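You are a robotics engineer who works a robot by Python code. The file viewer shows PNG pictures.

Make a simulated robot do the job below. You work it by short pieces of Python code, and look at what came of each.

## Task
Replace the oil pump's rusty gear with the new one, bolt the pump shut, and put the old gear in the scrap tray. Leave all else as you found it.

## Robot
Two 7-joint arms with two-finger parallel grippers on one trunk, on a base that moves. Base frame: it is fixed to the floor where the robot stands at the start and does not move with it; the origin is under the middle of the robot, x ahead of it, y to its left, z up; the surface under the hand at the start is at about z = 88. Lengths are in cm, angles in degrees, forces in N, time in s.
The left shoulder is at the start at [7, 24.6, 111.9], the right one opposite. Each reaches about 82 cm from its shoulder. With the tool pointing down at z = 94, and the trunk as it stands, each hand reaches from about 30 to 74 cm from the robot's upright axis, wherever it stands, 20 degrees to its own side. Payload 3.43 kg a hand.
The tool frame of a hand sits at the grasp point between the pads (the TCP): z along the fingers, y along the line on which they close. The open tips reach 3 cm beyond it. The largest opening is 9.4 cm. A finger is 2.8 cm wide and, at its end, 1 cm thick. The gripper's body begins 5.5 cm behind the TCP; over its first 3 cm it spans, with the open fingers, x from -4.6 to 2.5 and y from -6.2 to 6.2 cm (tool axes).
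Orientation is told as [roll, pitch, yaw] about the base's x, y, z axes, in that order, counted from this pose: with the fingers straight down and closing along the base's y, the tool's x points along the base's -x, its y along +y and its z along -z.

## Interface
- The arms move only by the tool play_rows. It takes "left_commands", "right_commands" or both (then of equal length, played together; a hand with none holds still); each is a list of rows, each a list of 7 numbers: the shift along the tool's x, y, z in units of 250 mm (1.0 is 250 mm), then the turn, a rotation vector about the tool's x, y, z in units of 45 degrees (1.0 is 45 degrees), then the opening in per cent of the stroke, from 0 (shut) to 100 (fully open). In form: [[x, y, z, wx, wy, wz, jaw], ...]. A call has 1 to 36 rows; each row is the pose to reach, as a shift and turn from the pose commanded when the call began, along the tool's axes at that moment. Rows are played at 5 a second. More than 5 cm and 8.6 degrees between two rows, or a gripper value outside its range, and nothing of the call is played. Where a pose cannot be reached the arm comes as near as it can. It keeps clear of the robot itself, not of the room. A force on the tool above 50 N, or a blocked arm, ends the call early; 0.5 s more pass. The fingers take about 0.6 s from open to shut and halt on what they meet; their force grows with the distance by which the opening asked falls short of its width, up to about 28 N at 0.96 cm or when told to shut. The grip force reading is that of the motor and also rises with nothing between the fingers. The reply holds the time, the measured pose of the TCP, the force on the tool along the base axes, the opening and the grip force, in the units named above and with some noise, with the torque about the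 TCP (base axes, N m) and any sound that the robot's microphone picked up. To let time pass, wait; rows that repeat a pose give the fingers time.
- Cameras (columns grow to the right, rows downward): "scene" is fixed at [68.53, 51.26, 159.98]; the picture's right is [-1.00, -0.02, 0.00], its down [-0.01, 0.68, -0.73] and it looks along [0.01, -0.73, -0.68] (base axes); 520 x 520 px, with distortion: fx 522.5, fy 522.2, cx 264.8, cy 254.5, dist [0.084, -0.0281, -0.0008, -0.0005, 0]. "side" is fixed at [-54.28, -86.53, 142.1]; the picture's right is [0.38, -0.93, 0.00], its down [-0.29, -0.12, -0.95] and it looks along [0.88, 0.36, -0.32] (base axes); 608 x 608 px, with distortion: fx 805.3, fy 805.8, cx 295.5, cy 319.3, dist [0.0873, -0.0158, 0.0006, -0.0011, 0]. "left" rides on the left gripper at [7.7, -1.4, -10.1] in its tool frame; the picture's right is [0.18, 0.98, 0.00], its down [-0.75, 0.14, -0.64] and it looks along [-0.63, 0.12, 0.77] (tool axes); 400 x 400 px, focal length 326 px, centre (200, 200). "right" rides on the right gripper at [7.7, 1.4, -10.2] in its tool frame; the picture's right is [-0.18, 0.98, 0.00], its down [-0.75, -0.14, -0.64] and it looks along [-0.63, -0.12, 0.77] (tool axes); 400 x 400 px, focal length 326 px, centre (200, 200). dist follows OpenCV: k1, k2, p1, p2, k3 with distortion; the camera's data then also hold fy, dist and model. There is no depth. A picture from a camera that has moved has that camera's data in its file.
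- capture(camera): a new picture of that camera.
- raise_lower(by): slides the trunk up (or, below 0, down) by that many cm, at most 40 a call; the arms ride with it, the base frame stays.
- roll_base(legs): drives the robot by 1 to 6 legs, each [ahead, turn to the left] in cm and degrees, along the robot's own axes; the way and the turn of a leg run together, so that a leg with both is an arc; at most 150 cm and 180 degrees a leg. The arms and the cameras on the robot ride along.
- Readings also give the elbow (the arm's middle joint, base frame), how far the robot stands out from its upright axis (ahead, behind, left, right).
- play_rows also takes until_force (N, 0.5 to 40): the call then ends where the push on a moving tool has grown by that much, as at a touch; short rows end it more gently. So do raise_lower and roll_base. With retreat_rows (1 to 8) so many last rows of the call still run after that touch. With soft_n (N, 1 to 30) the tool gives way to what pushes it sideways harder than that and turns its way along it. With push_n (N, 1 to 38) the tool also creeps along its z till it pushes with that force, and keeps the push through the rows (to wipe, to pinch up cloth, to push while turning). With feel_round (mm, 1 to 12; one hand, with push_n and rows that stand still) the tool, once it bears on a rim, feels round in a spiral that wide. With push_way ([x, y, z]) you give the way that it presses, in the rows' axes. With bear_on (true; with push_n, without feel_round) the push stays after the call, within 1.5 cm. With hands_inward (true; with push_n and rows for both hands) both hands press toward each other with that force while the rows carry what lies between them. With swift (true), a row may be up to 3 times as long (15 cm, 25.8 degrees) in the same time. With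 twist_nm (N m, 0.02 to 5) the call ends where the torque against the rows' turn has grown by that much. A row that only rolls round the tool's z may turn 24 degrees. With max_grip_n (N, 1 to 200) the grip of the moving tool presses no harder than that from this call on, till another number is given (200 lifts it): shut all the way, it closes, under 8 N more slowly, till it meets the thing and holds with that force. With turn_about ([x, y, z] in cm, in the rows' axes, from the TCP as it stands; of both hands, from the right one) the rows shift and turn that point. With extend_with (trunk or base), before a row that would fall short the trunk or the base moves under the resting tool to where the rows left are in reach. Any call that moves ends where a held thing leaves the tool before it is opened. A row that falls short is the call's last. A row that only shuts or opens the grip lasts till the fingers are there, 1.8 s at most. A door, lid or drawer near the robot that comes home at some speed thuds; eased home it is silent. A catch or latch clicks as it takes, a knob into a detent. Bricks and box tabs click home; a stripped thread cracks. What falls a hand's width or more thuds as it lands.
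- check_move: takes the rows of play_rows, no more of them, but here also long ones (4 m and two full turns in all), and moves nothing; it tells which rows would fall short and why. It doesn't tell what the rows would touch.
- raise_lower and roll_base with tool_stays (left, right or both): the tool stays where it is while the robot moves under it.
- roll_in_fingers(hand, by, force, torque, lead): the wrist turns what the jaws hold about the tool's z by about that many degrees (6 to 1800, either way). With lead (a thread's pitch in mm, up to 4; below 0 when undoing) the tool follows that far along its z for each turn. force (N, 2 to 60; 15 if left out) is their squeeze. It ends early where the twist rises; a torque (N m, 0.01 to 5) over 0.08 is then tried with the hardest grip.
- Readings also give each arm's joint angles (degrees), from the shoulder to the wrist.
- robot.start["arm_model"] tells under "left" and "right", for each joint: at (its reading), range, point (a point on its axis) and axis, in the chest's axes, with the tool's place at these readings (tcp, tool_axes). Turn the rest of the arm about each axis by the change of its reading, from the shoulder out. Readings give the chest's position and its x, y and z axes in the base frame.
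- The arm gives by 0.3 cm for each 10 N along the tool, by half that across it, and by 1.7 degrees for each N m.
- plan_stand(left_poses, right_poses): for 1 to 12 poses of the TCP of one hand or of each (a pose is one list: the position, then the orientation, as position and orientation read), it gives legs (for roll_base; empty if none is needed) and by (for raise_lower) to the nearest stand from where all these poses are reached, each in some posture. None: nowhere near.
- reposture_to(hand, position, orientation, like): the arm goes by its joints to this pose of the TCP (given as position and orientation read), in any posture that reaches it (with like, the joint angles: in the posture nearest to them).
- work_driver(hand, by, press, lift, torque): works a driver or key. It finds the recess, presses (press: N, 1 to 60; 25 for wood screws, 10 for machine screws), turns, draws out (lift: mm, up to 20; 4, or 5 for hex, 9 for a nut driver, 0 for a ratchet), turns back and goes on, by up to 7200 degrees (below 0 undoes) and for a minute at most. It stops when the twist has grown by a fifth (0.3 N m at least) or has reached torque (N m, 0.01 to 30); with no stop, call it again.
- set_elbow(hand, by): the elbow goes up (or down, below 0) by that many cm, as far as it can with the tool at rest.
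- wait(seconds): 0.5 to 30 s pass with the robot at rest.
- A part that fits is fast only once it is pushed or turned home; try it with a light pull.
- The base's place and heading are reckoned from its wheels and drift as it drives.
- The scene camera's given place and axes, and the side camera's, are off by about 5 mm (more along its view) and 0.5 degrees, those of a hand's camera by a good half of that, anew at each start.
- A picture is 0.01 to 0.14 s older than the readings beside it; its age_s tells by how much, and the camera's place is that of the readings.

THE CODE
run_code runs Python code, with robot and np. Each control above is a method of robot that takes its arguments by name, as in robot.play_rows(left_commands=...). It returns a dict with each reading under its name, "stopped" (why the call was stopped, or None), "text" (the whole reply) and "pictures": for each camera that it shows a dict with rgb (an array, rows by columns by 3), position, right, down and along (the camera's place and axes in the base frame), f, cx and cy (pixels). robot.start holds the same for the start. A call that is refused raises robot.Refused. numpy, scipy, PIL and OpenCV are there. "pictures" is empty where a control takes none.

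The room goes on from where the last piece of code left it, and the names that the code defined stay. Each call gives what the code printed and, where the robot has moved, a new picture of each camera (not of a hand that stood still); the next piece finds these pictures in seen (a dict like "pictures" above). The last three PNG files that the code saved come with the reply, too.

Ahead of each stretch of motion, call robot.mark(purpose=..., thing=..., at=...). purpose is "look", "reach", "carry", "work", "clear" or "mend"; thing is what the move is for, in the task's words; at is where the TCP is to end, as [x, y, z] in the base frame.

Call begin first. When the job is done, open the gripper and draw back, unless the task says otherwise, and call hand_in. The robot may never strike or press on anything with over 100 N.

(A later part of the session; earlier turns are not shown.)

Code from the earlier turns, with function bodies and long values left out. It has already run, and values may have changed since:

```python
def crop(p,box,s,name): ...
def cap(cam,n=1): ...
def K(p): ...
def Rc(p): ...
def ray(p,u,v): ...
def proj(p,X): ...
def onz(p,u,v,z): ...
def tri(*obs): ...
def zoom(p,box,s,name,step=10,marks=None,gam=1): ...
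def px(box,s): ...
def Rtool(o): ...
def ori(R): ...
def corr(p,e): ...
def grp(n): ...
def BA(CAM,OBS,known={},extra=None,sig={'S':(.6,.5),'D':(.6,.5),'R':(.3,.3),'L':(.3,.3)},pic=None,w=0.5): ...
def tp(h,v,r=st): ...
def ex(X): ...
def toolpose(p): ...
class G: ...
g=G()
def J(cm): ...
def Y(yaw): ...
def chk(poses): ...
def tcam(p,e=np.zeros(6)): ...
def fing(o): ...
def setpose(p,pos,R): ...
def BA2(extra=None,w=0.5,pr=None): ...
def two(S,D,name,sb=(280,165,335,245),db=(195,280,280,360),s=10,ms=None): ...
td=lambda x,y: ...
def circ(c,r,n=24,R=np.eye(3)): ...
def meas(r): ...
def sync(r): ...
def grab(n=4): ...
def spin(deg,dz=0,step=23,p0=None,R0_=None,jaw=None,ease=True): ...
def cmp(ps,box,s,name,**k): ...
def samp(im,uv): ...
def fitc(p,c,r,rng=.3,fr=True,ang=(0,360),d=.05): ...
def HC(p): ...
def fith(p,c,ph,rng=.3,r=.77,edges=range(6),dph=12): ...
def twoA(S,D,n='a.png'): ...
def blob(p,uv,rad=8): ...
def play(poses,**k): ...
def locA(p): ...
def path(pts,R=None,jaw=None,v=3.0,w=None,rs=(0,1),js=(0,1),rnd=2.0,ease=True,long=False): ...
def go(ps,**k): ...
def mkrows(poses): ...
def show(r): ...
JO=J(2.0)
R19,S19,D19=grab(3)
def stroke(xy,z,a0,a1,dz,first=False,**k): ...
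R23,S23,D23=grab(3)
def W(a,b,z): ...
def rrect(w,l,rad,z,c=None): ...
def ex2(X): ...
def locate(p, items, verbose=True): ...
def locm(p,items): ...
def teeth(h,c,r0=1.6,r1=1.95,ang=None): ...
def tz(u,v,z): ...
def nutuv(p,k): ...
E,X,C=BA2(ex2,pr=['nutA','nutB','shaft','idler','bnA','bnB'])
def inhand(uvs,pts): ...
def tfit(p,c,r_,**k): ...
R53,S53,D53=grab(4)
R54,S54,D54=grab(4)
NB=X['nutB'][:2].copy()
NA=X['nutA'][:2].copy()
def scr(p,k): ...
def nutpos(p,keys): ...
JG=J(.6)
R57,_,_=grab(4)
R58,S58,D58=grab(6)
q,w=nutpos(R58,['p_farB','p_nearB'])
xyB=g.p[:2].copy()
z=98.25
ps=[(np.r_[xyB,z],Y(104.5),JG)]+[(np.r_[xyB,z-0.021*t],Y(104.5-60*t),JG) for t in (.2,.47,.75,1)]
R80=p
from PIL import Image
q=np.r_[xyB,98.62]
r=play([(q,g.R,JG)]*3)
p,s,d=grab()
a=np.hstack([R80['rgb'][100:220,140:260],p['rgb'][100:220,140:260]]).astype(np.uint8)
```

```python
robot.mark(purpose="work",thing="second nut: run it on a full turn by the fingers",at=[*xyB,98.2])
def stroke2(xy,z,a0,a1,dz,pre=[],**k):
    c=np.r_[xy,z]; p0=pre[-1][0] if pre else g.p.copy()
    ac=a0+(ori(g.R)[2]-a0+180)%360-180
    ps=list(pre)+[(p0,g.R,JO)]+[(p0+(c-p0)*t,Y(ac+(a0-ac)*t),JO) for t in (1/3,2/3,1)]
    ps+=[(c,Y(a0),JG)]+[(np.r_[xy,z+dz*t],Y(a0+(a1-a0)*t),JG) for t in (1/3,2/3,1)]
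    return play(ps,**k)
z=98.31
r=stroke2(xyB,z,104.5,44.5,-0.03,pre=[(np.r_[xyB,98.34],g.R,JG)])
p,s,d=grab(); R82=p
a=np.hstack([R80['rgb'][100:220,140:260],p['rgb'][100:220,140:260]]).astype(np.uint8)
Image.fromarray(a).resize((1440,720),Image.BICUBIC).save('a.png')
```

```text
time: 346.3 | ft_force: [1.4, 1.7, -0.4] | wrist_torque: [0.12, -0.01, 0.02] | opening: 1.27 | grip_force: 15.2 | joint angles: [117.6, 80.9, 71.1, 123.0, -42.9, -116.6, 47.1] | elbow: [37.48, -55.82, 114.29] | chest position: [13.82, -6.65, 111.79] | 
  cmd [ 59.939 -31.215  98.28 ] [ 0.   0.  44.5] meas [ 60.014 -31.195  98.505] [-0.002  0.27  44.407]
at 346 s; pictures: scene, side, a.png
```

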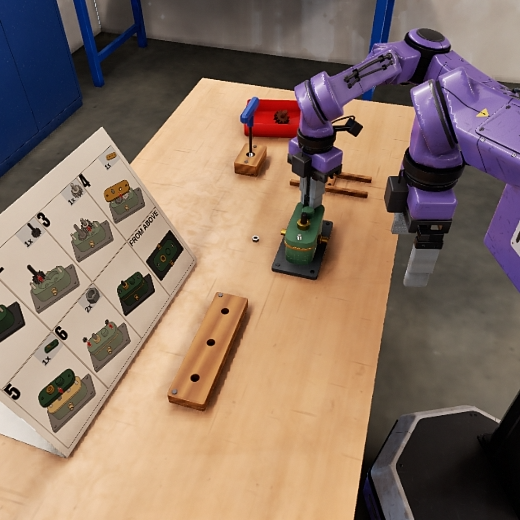

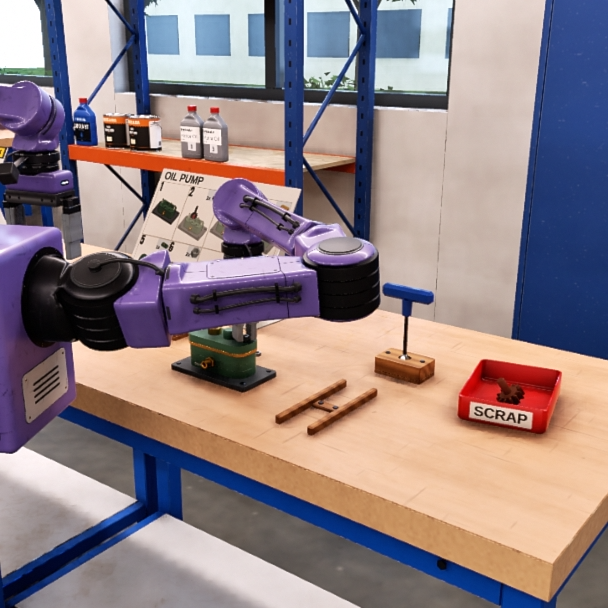

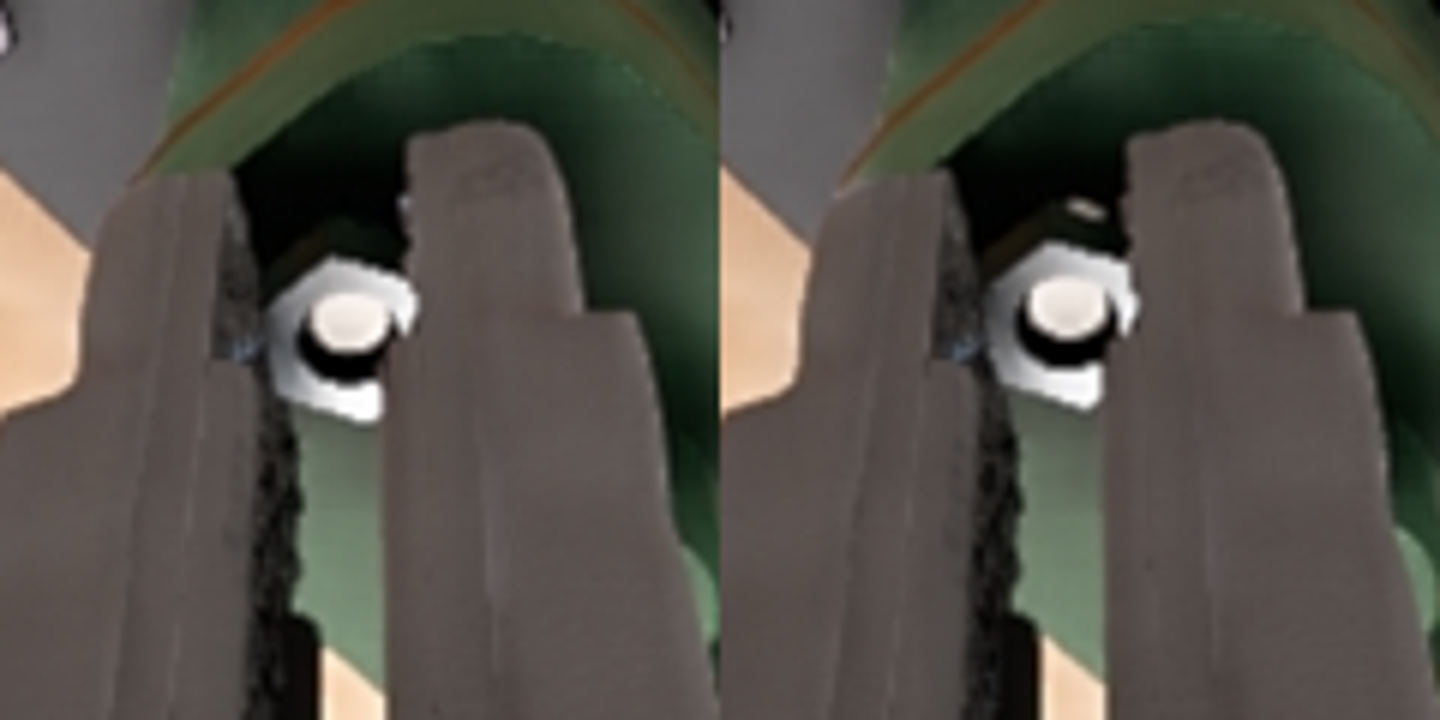

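```python
z=98.2
for i in range(4):
    r=stroke2(xyB,z,104.5,44.5,-0.021); z-=0.021
    assert not r['stopped'] and 1.15<r['right_opening']<1.4
p,s,d=grab(); R83=p
a=np.hstack([R80['rgb'][100:220,140:260],p['rgb'][100:220,140:260]]).astype(np.uint8)
Image.fromarray(a).resize((1440,720),Image.BICUBIC).save('a.png')
print(X['bnA'],X['bnB'],NA,NB,X['nutA'],X['nutB'])
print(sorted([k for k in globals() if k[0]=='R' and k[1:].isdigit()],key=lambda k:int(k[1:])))
for k in sorted([k for k in globals() if k[0]=='R' and k[1:].isdigit()],key=lambda k:int(k[1:])):
    v=globals()[k]
    if isinstance(v,dict) and 'tp' in v: print(k,v['tp'],ori(v['tR']))
```

```text
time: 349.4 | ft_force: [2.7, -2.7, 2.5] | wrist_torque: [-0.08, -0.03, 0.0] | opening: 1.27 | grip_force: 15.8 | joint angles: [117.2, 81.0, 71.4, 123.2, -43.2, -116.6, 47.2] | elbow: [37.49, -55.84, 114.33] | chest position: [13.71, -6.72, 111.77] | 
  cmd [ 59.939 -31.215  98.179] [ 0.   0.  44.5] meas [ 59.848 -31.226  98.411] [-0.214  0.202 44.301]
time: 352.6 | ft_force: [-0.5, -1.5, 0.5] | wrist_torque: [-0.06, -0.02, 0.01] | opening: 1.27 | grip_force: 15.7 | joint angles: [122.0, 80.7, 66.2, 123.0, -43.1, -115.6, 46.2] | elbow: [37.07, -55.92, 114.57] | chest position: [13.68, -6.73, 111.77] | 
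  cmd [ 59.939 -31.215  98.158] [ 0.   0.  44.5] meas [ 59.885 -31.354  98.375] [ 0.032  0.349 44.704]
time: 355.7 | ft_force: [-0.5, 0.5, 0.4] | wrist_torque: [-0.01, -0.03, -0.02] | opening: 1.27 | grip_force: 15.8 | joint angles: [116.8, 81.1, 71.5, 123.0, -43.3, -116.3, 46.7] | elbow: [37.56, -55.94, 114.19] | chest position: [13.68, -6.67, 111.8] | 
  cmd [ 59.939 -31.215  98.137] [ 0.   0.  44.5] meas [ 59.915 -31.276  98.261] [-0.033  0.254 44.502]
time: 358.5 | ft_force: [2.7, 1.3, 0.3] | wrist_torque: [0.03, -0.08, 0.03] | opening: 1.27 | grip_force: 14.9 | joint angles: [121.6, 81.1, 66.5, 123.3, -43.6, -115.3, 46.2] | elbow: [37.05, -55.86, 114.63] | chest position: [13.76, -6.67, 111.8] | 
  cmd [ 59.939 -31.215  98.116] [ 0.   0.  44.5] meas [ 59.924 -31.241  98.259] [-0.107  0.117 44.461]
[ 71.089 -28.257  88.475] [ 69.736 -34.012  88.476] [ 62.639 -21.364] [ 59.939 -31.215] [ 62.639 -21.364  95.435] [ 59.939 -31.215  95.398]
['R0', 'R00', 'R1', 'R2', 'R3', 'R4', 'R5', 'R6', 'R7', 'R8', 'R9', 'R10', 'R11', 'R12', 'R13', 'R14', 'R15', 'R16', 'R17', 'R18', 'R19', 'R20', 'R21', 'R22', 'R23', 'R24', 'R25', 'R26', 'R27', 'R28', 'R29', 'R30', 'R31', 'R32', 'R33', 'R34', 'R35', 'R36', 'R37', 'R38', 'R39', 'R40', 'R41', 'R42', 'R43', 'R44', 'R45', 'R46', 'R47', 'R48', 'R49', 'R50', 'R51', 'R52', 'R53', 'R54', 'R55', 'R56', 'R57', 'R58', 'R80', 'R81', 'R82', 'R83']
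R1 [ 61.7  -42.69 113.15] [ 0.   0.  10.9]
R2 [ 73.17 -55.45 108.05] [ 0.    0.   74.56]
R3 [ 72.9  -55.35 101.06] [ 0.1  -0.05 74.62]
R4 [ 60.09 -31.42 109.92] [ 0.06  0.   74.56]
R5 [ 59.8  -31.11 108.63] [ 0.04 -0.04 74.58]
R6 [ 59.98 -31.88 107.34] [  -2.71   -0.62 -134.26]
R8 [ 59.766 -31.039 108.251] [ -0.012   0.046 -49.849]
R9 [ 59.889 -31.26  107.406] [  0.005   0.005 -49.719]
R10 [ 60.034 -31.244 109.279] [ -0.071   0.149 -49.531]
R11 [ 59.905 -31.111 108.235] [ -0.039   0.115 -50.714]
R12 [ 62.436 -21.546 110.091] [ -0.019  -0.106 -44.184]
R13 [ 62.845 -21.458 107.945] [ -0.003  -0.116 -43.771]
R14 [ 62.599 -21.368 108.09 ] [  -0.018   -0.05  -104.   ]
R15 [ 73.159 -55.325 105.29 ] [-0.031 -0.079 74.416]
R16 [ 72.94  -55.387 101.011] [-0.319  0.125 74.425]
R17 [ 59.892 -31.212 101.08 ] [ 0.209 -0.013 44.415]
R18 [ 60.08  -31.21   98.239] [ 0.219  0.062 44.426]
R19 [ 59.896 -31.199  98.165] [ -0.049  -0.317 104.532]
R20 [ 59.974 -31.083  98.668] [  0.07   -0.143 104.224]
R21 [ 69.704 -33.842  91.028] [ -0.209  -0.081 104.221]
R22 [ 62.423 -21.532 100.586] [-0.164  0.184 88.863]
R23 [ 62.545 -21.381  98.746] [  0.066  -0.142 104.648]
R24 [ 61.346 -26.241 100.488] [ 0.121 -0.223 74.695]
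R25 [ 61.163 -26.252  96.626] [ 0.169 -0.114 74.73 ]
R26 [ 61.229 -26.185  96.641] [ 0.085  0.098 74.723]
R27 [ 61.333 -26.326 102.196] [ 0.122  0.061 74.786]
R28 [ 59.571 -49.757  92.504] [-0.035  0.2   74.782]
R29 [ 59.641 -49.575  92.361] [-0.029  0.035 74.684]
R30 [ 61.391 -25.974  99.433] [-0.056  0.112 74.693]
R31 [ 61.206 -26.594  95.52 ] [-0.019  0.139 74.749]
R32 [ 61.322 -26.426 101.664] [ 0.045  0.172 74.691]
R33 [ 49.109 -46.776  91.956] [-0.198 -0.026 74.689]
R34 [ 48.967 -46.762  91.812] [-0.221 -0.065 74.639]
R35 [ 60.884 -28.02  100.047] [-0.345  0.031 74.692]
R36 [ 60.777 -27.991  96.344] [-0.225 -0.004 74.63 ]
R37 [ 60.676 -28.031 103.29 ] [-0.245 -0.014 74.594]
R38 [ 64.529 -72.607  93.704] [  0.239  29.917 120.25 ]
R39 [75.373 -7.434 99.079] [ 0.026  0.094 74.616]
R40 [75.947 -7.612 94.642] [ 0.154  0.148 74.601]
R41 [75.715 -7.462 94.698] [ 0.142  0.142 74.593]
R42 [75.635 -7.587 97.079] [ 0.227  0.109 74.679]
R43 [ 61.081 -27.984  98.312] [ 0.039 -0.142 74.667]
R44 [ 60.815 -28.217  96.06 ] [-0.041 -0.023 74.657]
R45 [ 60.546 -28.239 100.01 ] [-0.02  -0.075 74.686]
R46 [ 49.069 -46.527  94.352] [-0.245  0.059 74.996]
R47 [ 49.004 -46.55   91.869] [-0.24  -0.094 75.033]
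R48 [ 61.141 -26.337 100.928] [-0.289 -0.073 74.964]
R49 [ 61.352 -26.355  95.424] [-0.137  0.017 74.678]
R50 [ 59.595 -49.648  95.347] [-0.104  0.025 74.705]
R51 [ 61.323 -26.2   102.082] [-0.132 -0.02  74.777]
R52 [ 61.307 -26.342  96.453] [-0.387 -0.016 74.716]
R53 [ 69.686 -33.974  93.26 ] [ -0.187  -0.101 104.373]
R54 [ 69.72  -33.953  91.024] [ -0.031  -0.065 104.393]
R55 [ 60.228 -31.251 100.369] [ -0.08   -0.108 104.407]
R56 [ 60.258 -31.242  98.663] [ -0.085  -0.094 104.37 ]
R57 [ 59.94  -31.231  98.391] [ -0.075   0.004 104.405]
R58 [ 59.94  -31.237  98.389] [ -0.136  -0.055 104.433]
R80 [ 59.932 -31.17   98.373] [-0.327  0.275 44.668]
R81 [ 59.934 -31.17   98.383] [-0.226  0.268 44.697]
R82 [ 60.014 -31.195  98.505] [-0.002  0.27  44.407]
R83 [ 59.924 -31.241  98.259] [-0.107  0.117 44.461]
at 359 s; pictures: scene, side, a.png
```

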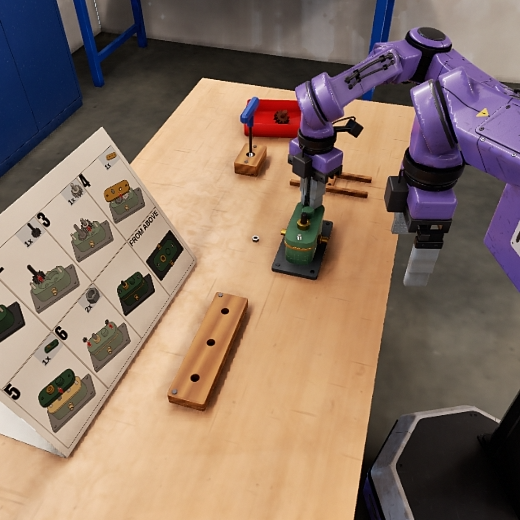

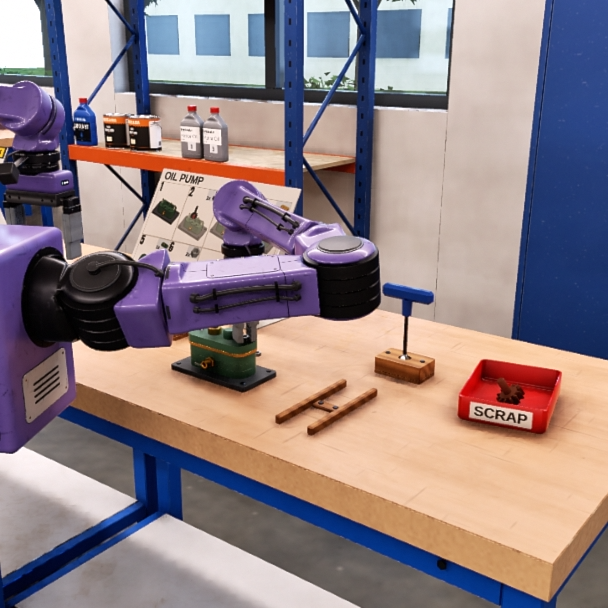

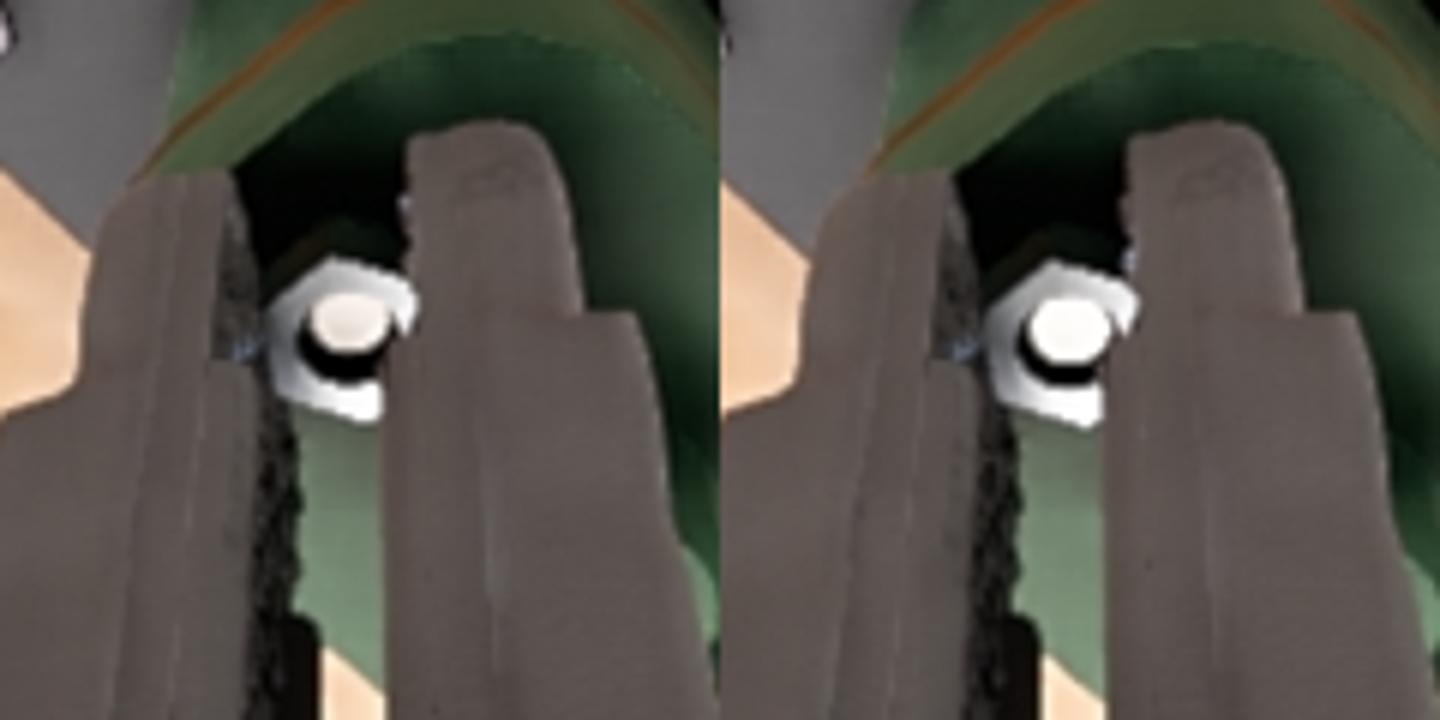

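```python
g.p=np.r_[g.p[:2],98.24]
bA=X['bnA'][:2].copy()
robot.mark(purpose="clear",thing="second nut",at=[*xyB,98.24])
r=play([(g.p.copy(),g.R,J(2.2))])
robot.mark(purpose="reach",thing="first nut on the bench",at=[*bA,91.05])
r=go(path([[*xyB,101.2],[bA[0]-1.5,bA[1]-.4,100.5],[*bA,96],[*bA,93.0]],R=Y(104.5),v=2.6,rs=(.15,.9),rnd=1.5))
p,s,d=grab(); R84=p
h=HC(p); print(proj(h,X['bnA']))
a=np.hstack([R53['rgb'][70:220,130:280],p['rgb'][70:220,130:280]]).astype(np.uint8)
Image.fromarray(a).resize((1500,750),Image.BICUBIC).save('a.png')
```

```text
time: 359.1 | ft_force: [0.0, -0.2, -0.3] | mean force: [1.15, 0.68, -0.81] | wrist_torque: [-0.03, -0.03, 0.03] | opening: 2.27 | grip_force: 0.0 | joint angles: [121.7, 81.1, 66.5, 123.4, -43.4, -115.4, 46.5] | elbow: [37.05, -55.86, 114.63] | chest position: [13.66, -6.69, 111.81] | 
  cmd [ 59.939 -31.215  98.24 ] [ 0.   0.  44.5] meas [ 59.807 -31.236  98.322] [-0.107  0.077 44.25 ]
time: 362.0 | ft_force: [-0.8, 0.3, 0.4] | wrist_torque: [-0.01, -0.01, -0.05] | opening: 2.27 | grip_force: 0.0 | joint angles: [99.6, 61.7, 78.1, 97.3, -53.1, -104.7, -26.0] | elbow: [45.42, -50.34, 113.63] | chest position: [13.74, -6.63, 111.78] | 
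  cmd [ 71.089 -28.257  93.   ] [  0.    0.  104.5] meas [ 71.063 -28.307  92.748] [  0.317   0.457 104.767]
[[197.141 139.504]]
at 362 s; pictures: scene, right, side, a.png
```

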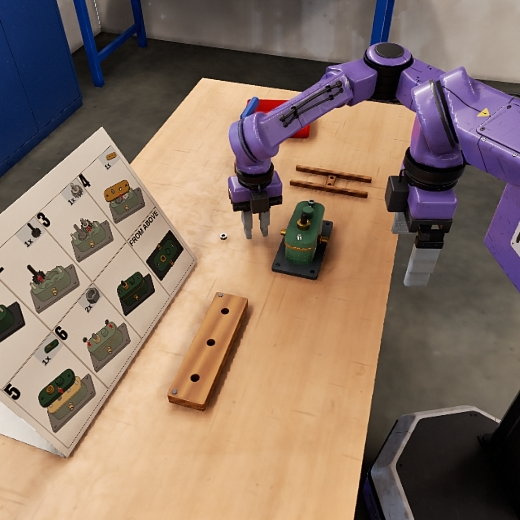

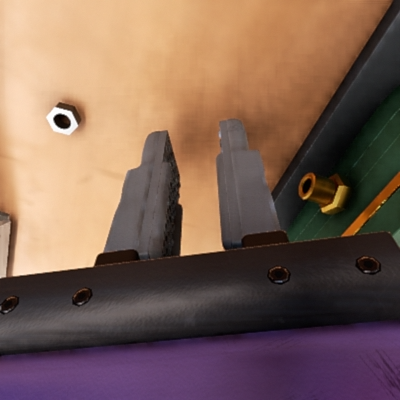

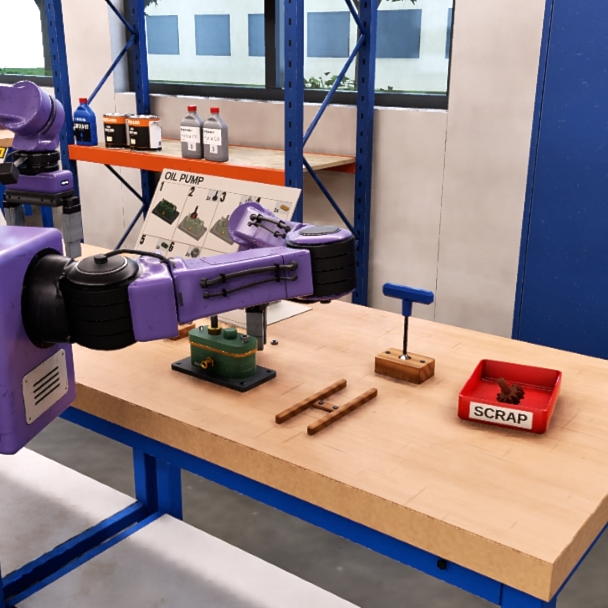

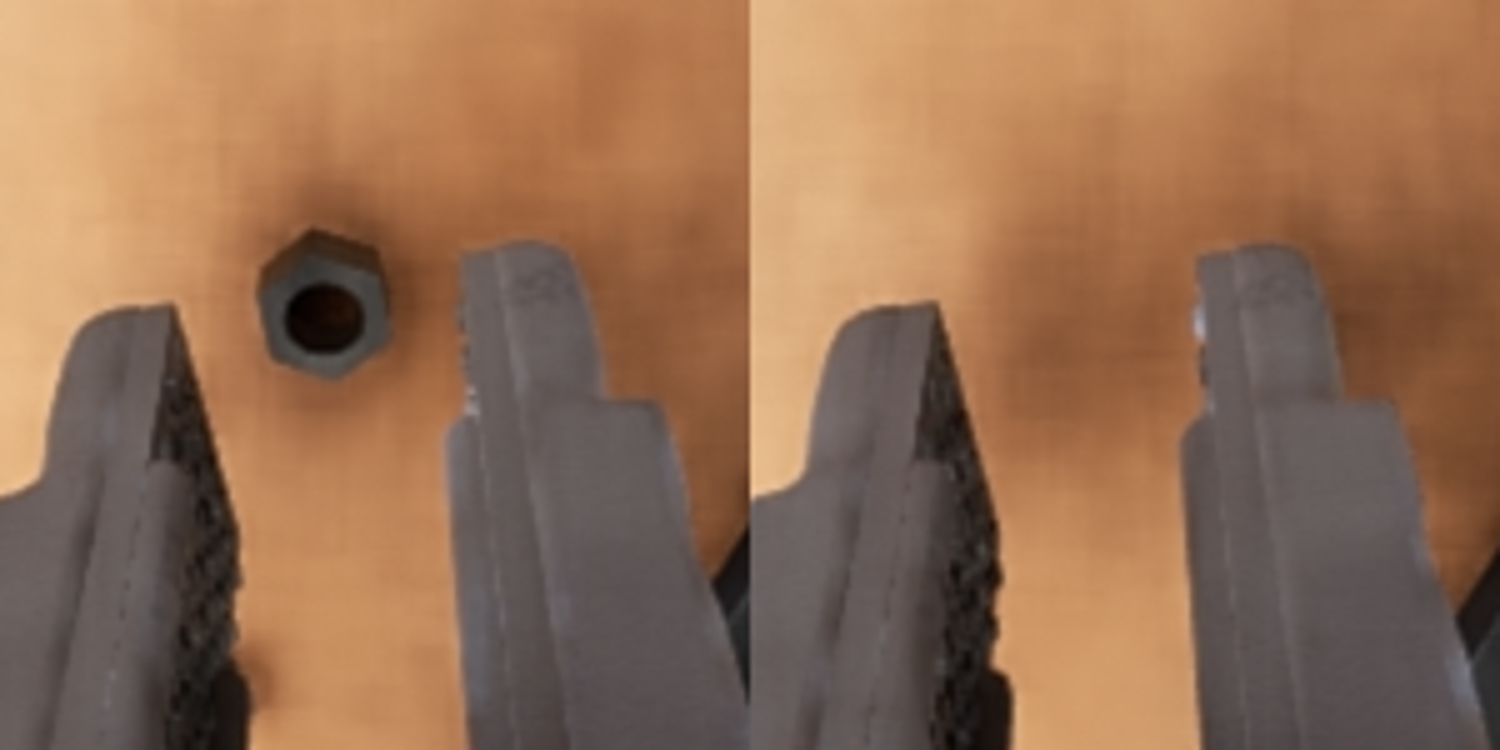

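```python
print(r['text'])
p,s,d=grab(6); R84=p
zoom(s,(200,180,340,290),7,'a.png')
zoom(d,(160,300,300,400),7,'b.png')
zoom(p,(30,85,100,155),12,'c.png')
h=HC(p); print(onz(h,(62,121),88.475))
```

```text
time: 362.0
left_position: [48.71, -1.56, 112.45]
left_orientation: [0.2, -0.2, -0.1]
left_ft_force: [0.1, 0.3, 0.3]
left_wrist_torque: [-0.01, -0.01, 0.04]
left_opening: 9.42
left_grip_force: 0.1
left_joint angles: [142.8, 16.5, 73.0, 103.5, -10.7, -98.6, 94.5]
left_elbow: [32.43, 27.4, 133.96]
right_position: [71.08, -28.34, 92.69]
right_orientation: [0.5, 0.5, 104.9]
right_ft_force: [-0.8, 0.3, 0.4]
right_wrist_torque: [-0.01, -0.01, -0.05]
right_opening: 2.27
right_grip_force: 0.0
right_joint angles: [99.6, 61.7, 78.1, 97.3, -53.1, -104.7, -26.0]
right_elbow: [45.42, -50.34, 113.63]
right joints allow a turn about the tool's z of: [280.0, -150.0]
trunk travel left (down, up): [-69.8, 14.2]
robot x, y, heading: [13.65, -6.62, 10.8]
stands out: [57.9, 27.2, 36.2, 55.8]
chest position: [13.74, -6.63, 111.78]
chest axes: [[0.9819, 0.1893, -0.0002], [-0.1893, 0.9819, 0.0001], [0.0002, -0.0001, 1.0]]
Traceback (most recent call last):
  File "code87", line 6, in <module>
    h=HC(p); print(onz(h,(62,121),88.475))
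                   ~~~^^^^^^^^^^^^^^^^^^^
TypeError: onz() missing 1 required positional argument: 'z'
at 362 s; pictures: a.png, b.png, c.png
```

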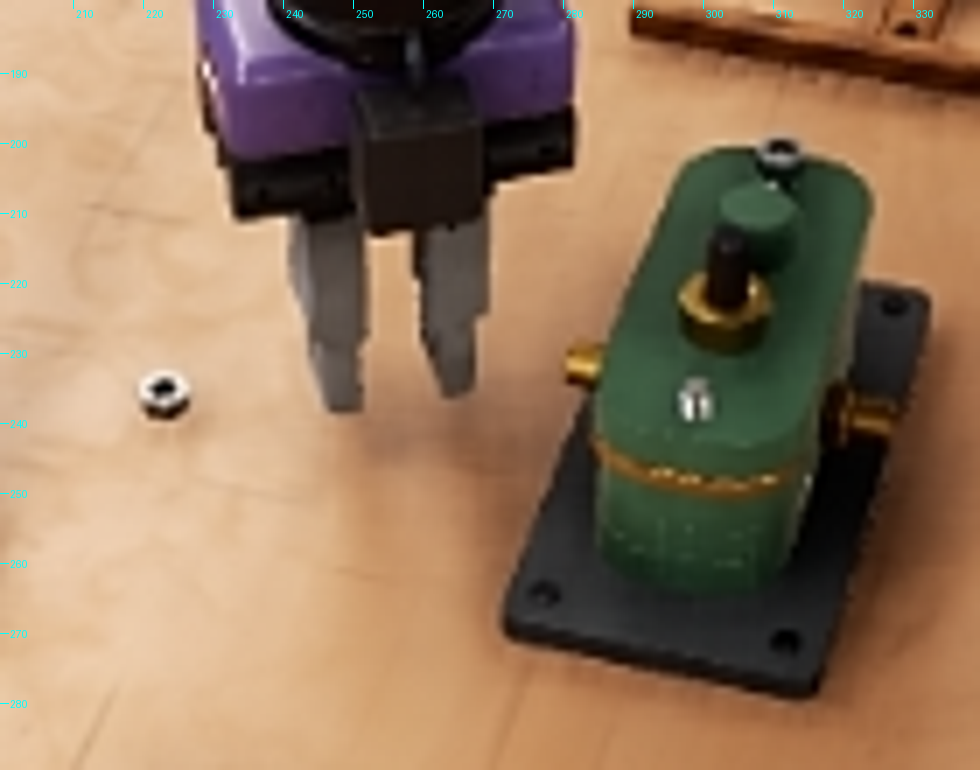

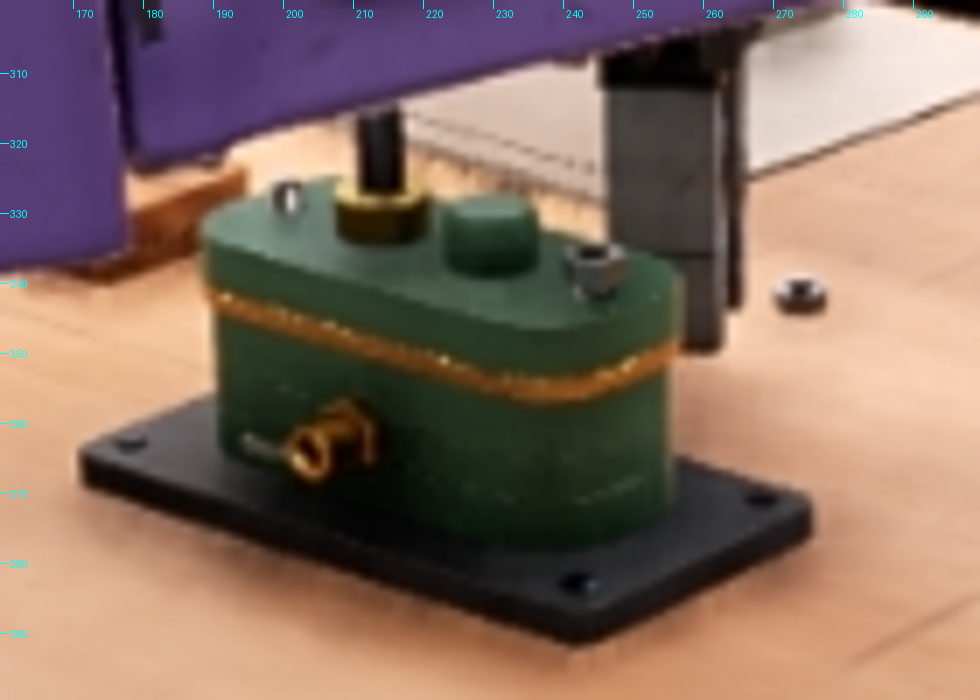

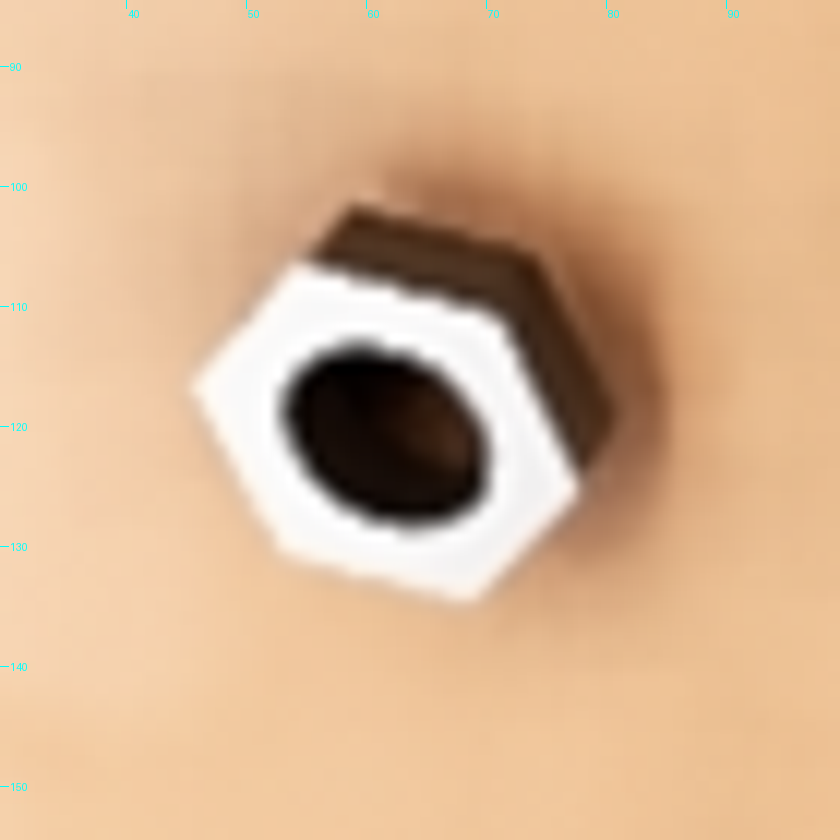

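```python
h=HC(p)
cs=np.array([onz(h,u,v,88.475) for u,v in [(54,106),(70.6,110.6),(77.3,124.8),(68.7,134.4),(52.3,130.2),(45.1,116.3)]])
c=cs.mean(0); print(c,np.linalg.norm(cs-c,axis=1),np.degrees(np.arctan2((cs-c)[:,1],(cs-c)[:,0]))%60)
print(fitc(h,c,.41))
print(proj(C['S'],c),proj(C['D'],c))
print(onz(C['S'],222.8,234.8,88.475), onz(C['S'],196,261,87.85),onz(C['S'],67,457,87.85),onz(C['S'],103,127,112))
```

```text
[ 77.805 -28.794  88.475] [0.765 0.777 0.759 0.771 0.787 0.763] [45.752 46.221 47.181 46.929 45.577 47.153]
(array([ 77.79 , -28.773,  88.475]), np.float64(0.39919698774061013), np.float64(17.228714975481473))
[[222.316 235.249]] [[273.958 340.298]]
[ 77.716 -28.934  88.475] [ 82.491 -21.783  87.85 ] [95.991 17.615 87.85 ] [ 97.471 -30.427 112.   ]
at 362 s; pictures: none, as the robot has not moved
```

```python
X['bnA']=np.array([77.795,-28.78,88.475]); bA=X['bnA'][:2].copy()
robot.mark(purpose="mend",thing="first nut, which has shifted on the bench",at=[*bA,91.05])
r=go(path([[73,-28.4,94.2],[*bA,94.2],[*bA,92.9]],R=Y(106.4),v=1.5,rnd=1.5))
p,s,d=grab(); R85=p
h=HC(p); c,rr,sc=fitc(h,X['bnA'],.40,rng=.6); print(c,rr,sc, 'nut rel. to TCP',c-p['tp'], 'tool',p['tR'].T@(c-p['tp']))
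a=np.hstack([R53['rgb'][70:220,130:280],p['rgb'][70:220,130:280]]).astype(np.uint8)
Image.fromarray(a).resize((1500,750),Image.BICUBIC).save('a.png')
```

```text
time: 364.0 | ft_force: [0.4, -0.1, -0.7] | wrist_torque: [0.0, -0.02, -0.03] | opening: 2.27 | grip_force: 0.1 | joint angles: [96.2, 51.2, 80.8, 76.9, -51.9, -105.5, -37.1] | elbow: [49.22, -45.71, 113.46] | chest position: [13.74, -6.63, 111.83] | 
  cmd [ 77.795 -28.78   92.9  ] [  0.    0.  106.4] meas [ 77.796 -28.751  92.765] [  0.336   0.097 106.515]
[ 77.699 -28.813  88.475] 0.4135382423154479 9.074336885500985 nut rel. to TCP [-0.097 -0.062 -4.29 ] tool [0.025 0.086 4.29 ]
at 364 s; pictures: scene, right, side, a.png
```

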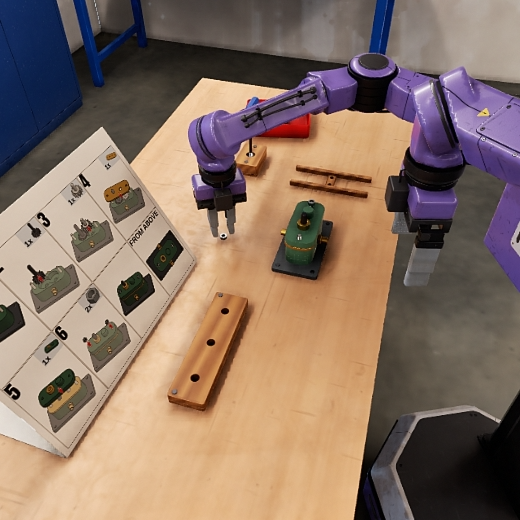

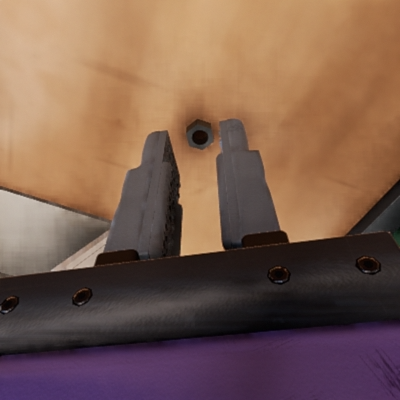

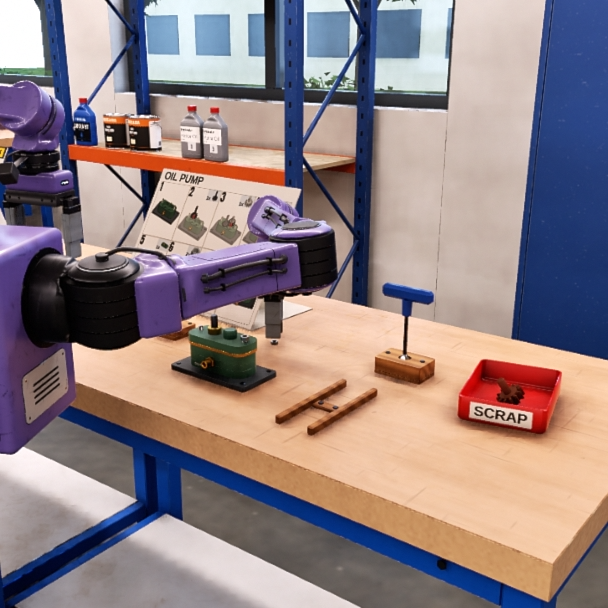

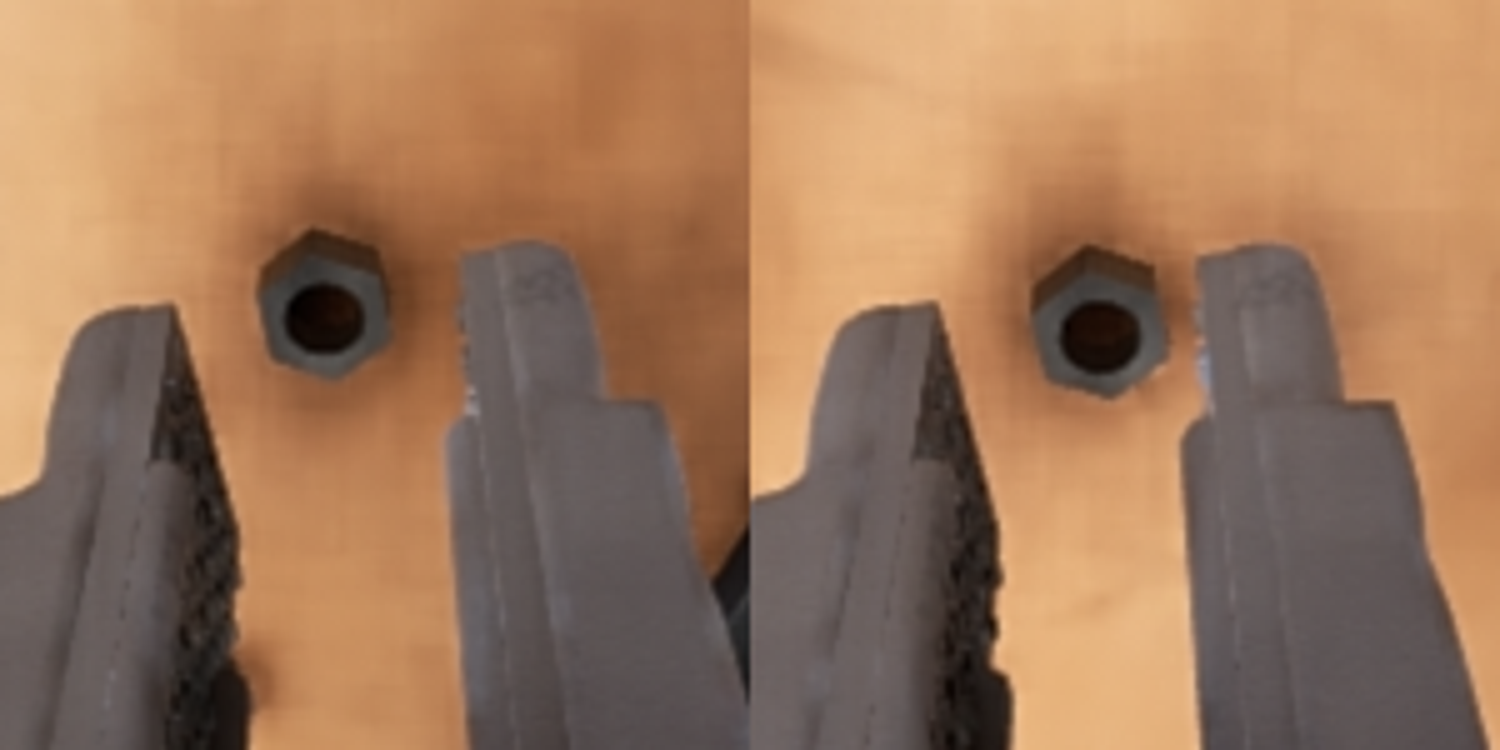

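```python
xy=g.p[:2]+np.array([-.08,-.05])
robot.mark(purpose="reach",thing="first nut on the bench",at=[*xy,91.05])
r=play(path([[*xy,92.2],[*xy,91.08]],v=.5),until_force=3)
p,s,d=grab(); print(tfit(p,[0,0,2.55],.41))
if abs(g.m[0][2]-91.03)<.12:
    r=play([(g.p.copy(),g.R,JG)])
    p,s,d=grab(); R86=p; print(tfit(p,[0,0,2.5],.41,ang=(140,400)), tfit(R54,[0,0,2.5],.41,ang=(140,400)))
a=np.hstack([R54['rgb'][70:220,130:280],p['rgb'][70:220,130:280]]).astype(np.uint8)
Image.fromarray(a).resize((1500,750),Image.BICUBIC).save('a.png')
```

```text
time: 365.6 | ft_force: [-0.4, -0.1, -0.7] | wrist_torque: [0.0, -0.03, 0.04] | opening: 2.27 | grip_force: 0.2 | joint angles: [94.8, 51.4, 80.1, 77.1, -53.7, -102.7, -38.4] | elbow: [49.48, -45.89, 112.74] | chest position: [13.73, -6.63, 111.83] | 
  cmd [ 77.715 -28.83   91.08 ] [  0.    0.  106.4] meas [ 77.69  -28.802  91.038] [  0.368   0.241 106.527]
(array([-0.072, -0.029,  2.55 ]), np.float64(0.4168979360027733), np.float64(8.86113756586861))
time: 366.5 | ft_force: [0.0, -0.6, 0.4] | mean force: [-0.11, -0.25, 0.19] | wrist_torque: [0.0, 0.0, -0.04] | opening: 1.25 | grip_force: 15.7 | joint angles: [94.8, 51.4, 80.1, 77.1, -53.6, -102.8, -38.4] | elbow: [49.25, -46.12, 113.11] | chest position: [13.74, -6.63, 111.83] | 
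  cmd [ 77.715 -28.83   91.08 ] [  0.    0.  106.4] meas [ 77.711 -28.821  91.074] [  0.385   0.195 106.544]
(array([-0.048, -0.007,  2.5  ]), np.float64(0.42021606296633285), np.float64(6.745065288149401)) (array([-0.002, -0.02 ,  2.5  ]), np.float64(0.4095235366983496), np.float64(6.128007421256456))
at 366 s; pictures: scene, right, side, a.png
```

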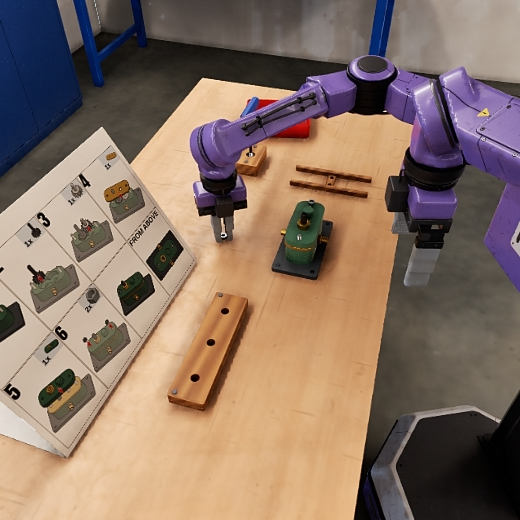

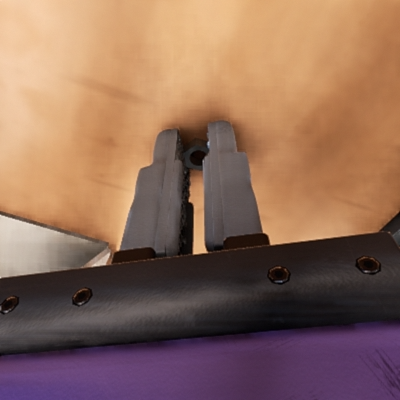

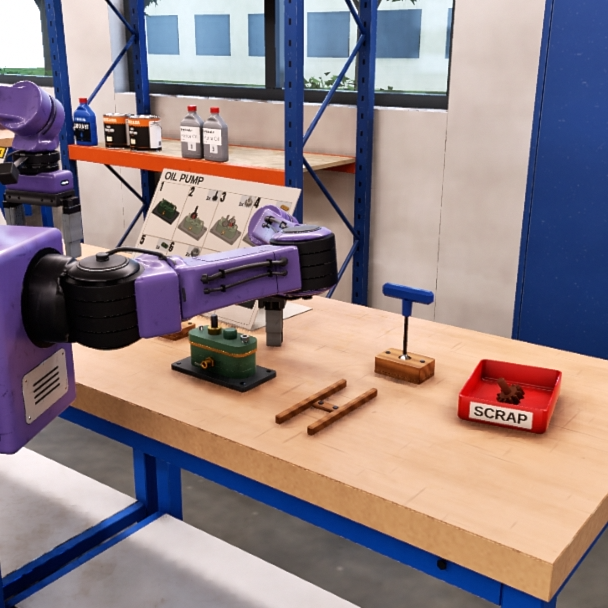

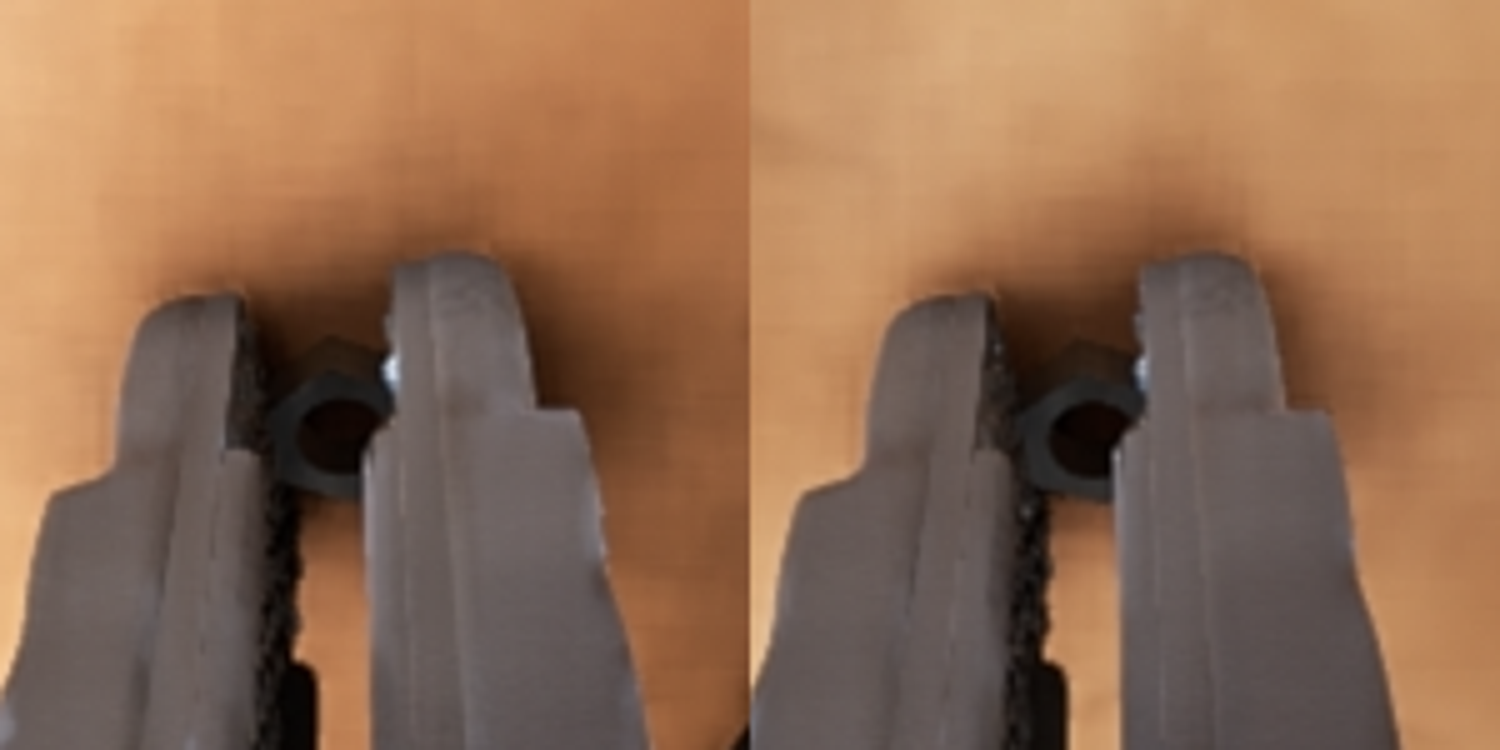

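```python
robot.mark(purpose="carry",thing="first nut onto its stud",at=[*NA,98.39])
ps=path([[*g.p[:2],95],[69,-21.2,101.6],[*NA,101.6],[*NA,100.2]],R=Y(104.5),v=2.4,rnd=2.0)
ps+=[(np.r_[NA,z],Y(104.5),JG) for z in (99.8,99.5,99.25,99.1,99.0)]
r=go(ps)
p,s,d=grab(); R87=p
h=HC(p)
for k in ('p_farA','p_nearA','p_farB','p_nearB','shaft','boss','nutA'): print(k,proj(h,X[k]))
a=np.hstack([R23['rgb'],p['rgb']]).astype(np.uint8)
Image.fromarray(a).resize((1600,800),Image.BICUBIC).save('a.png')
```

```text
time: 370.3 | ft_force: [-0.6, 1.7, 0.8] | wrist_torque: [0.01, -0.03, 0.0] | opening: 1.25 | grip_force: 16.0 | joint angles: [109.5, 60.9, 78.4, 114.8, -43.0, -111.4, -4.4] | elbow: [45.36, -50.07, 116.75] | chest position: [13.88, -6.57, 111.9] | 
  cmd [ 62.639 -21.364  99.   ] [  0.    0.  104.5] meas [ 62.681 -21.277  98.995] [ -0.007   0.188 104.432]
p_farA [[139.266 107.805]]
p_nearA [[233.826 138.092]]
p_farB [[ 223.399 -230.776]]
p_nearB [[ 368.112 -146.35 ]]
shaft [[228.542 104.437]]
boss [[265.01  -10.077]]
nutA [[199.068 143.888]]
at 370 s; pictures: scene, right, side, a.png
```

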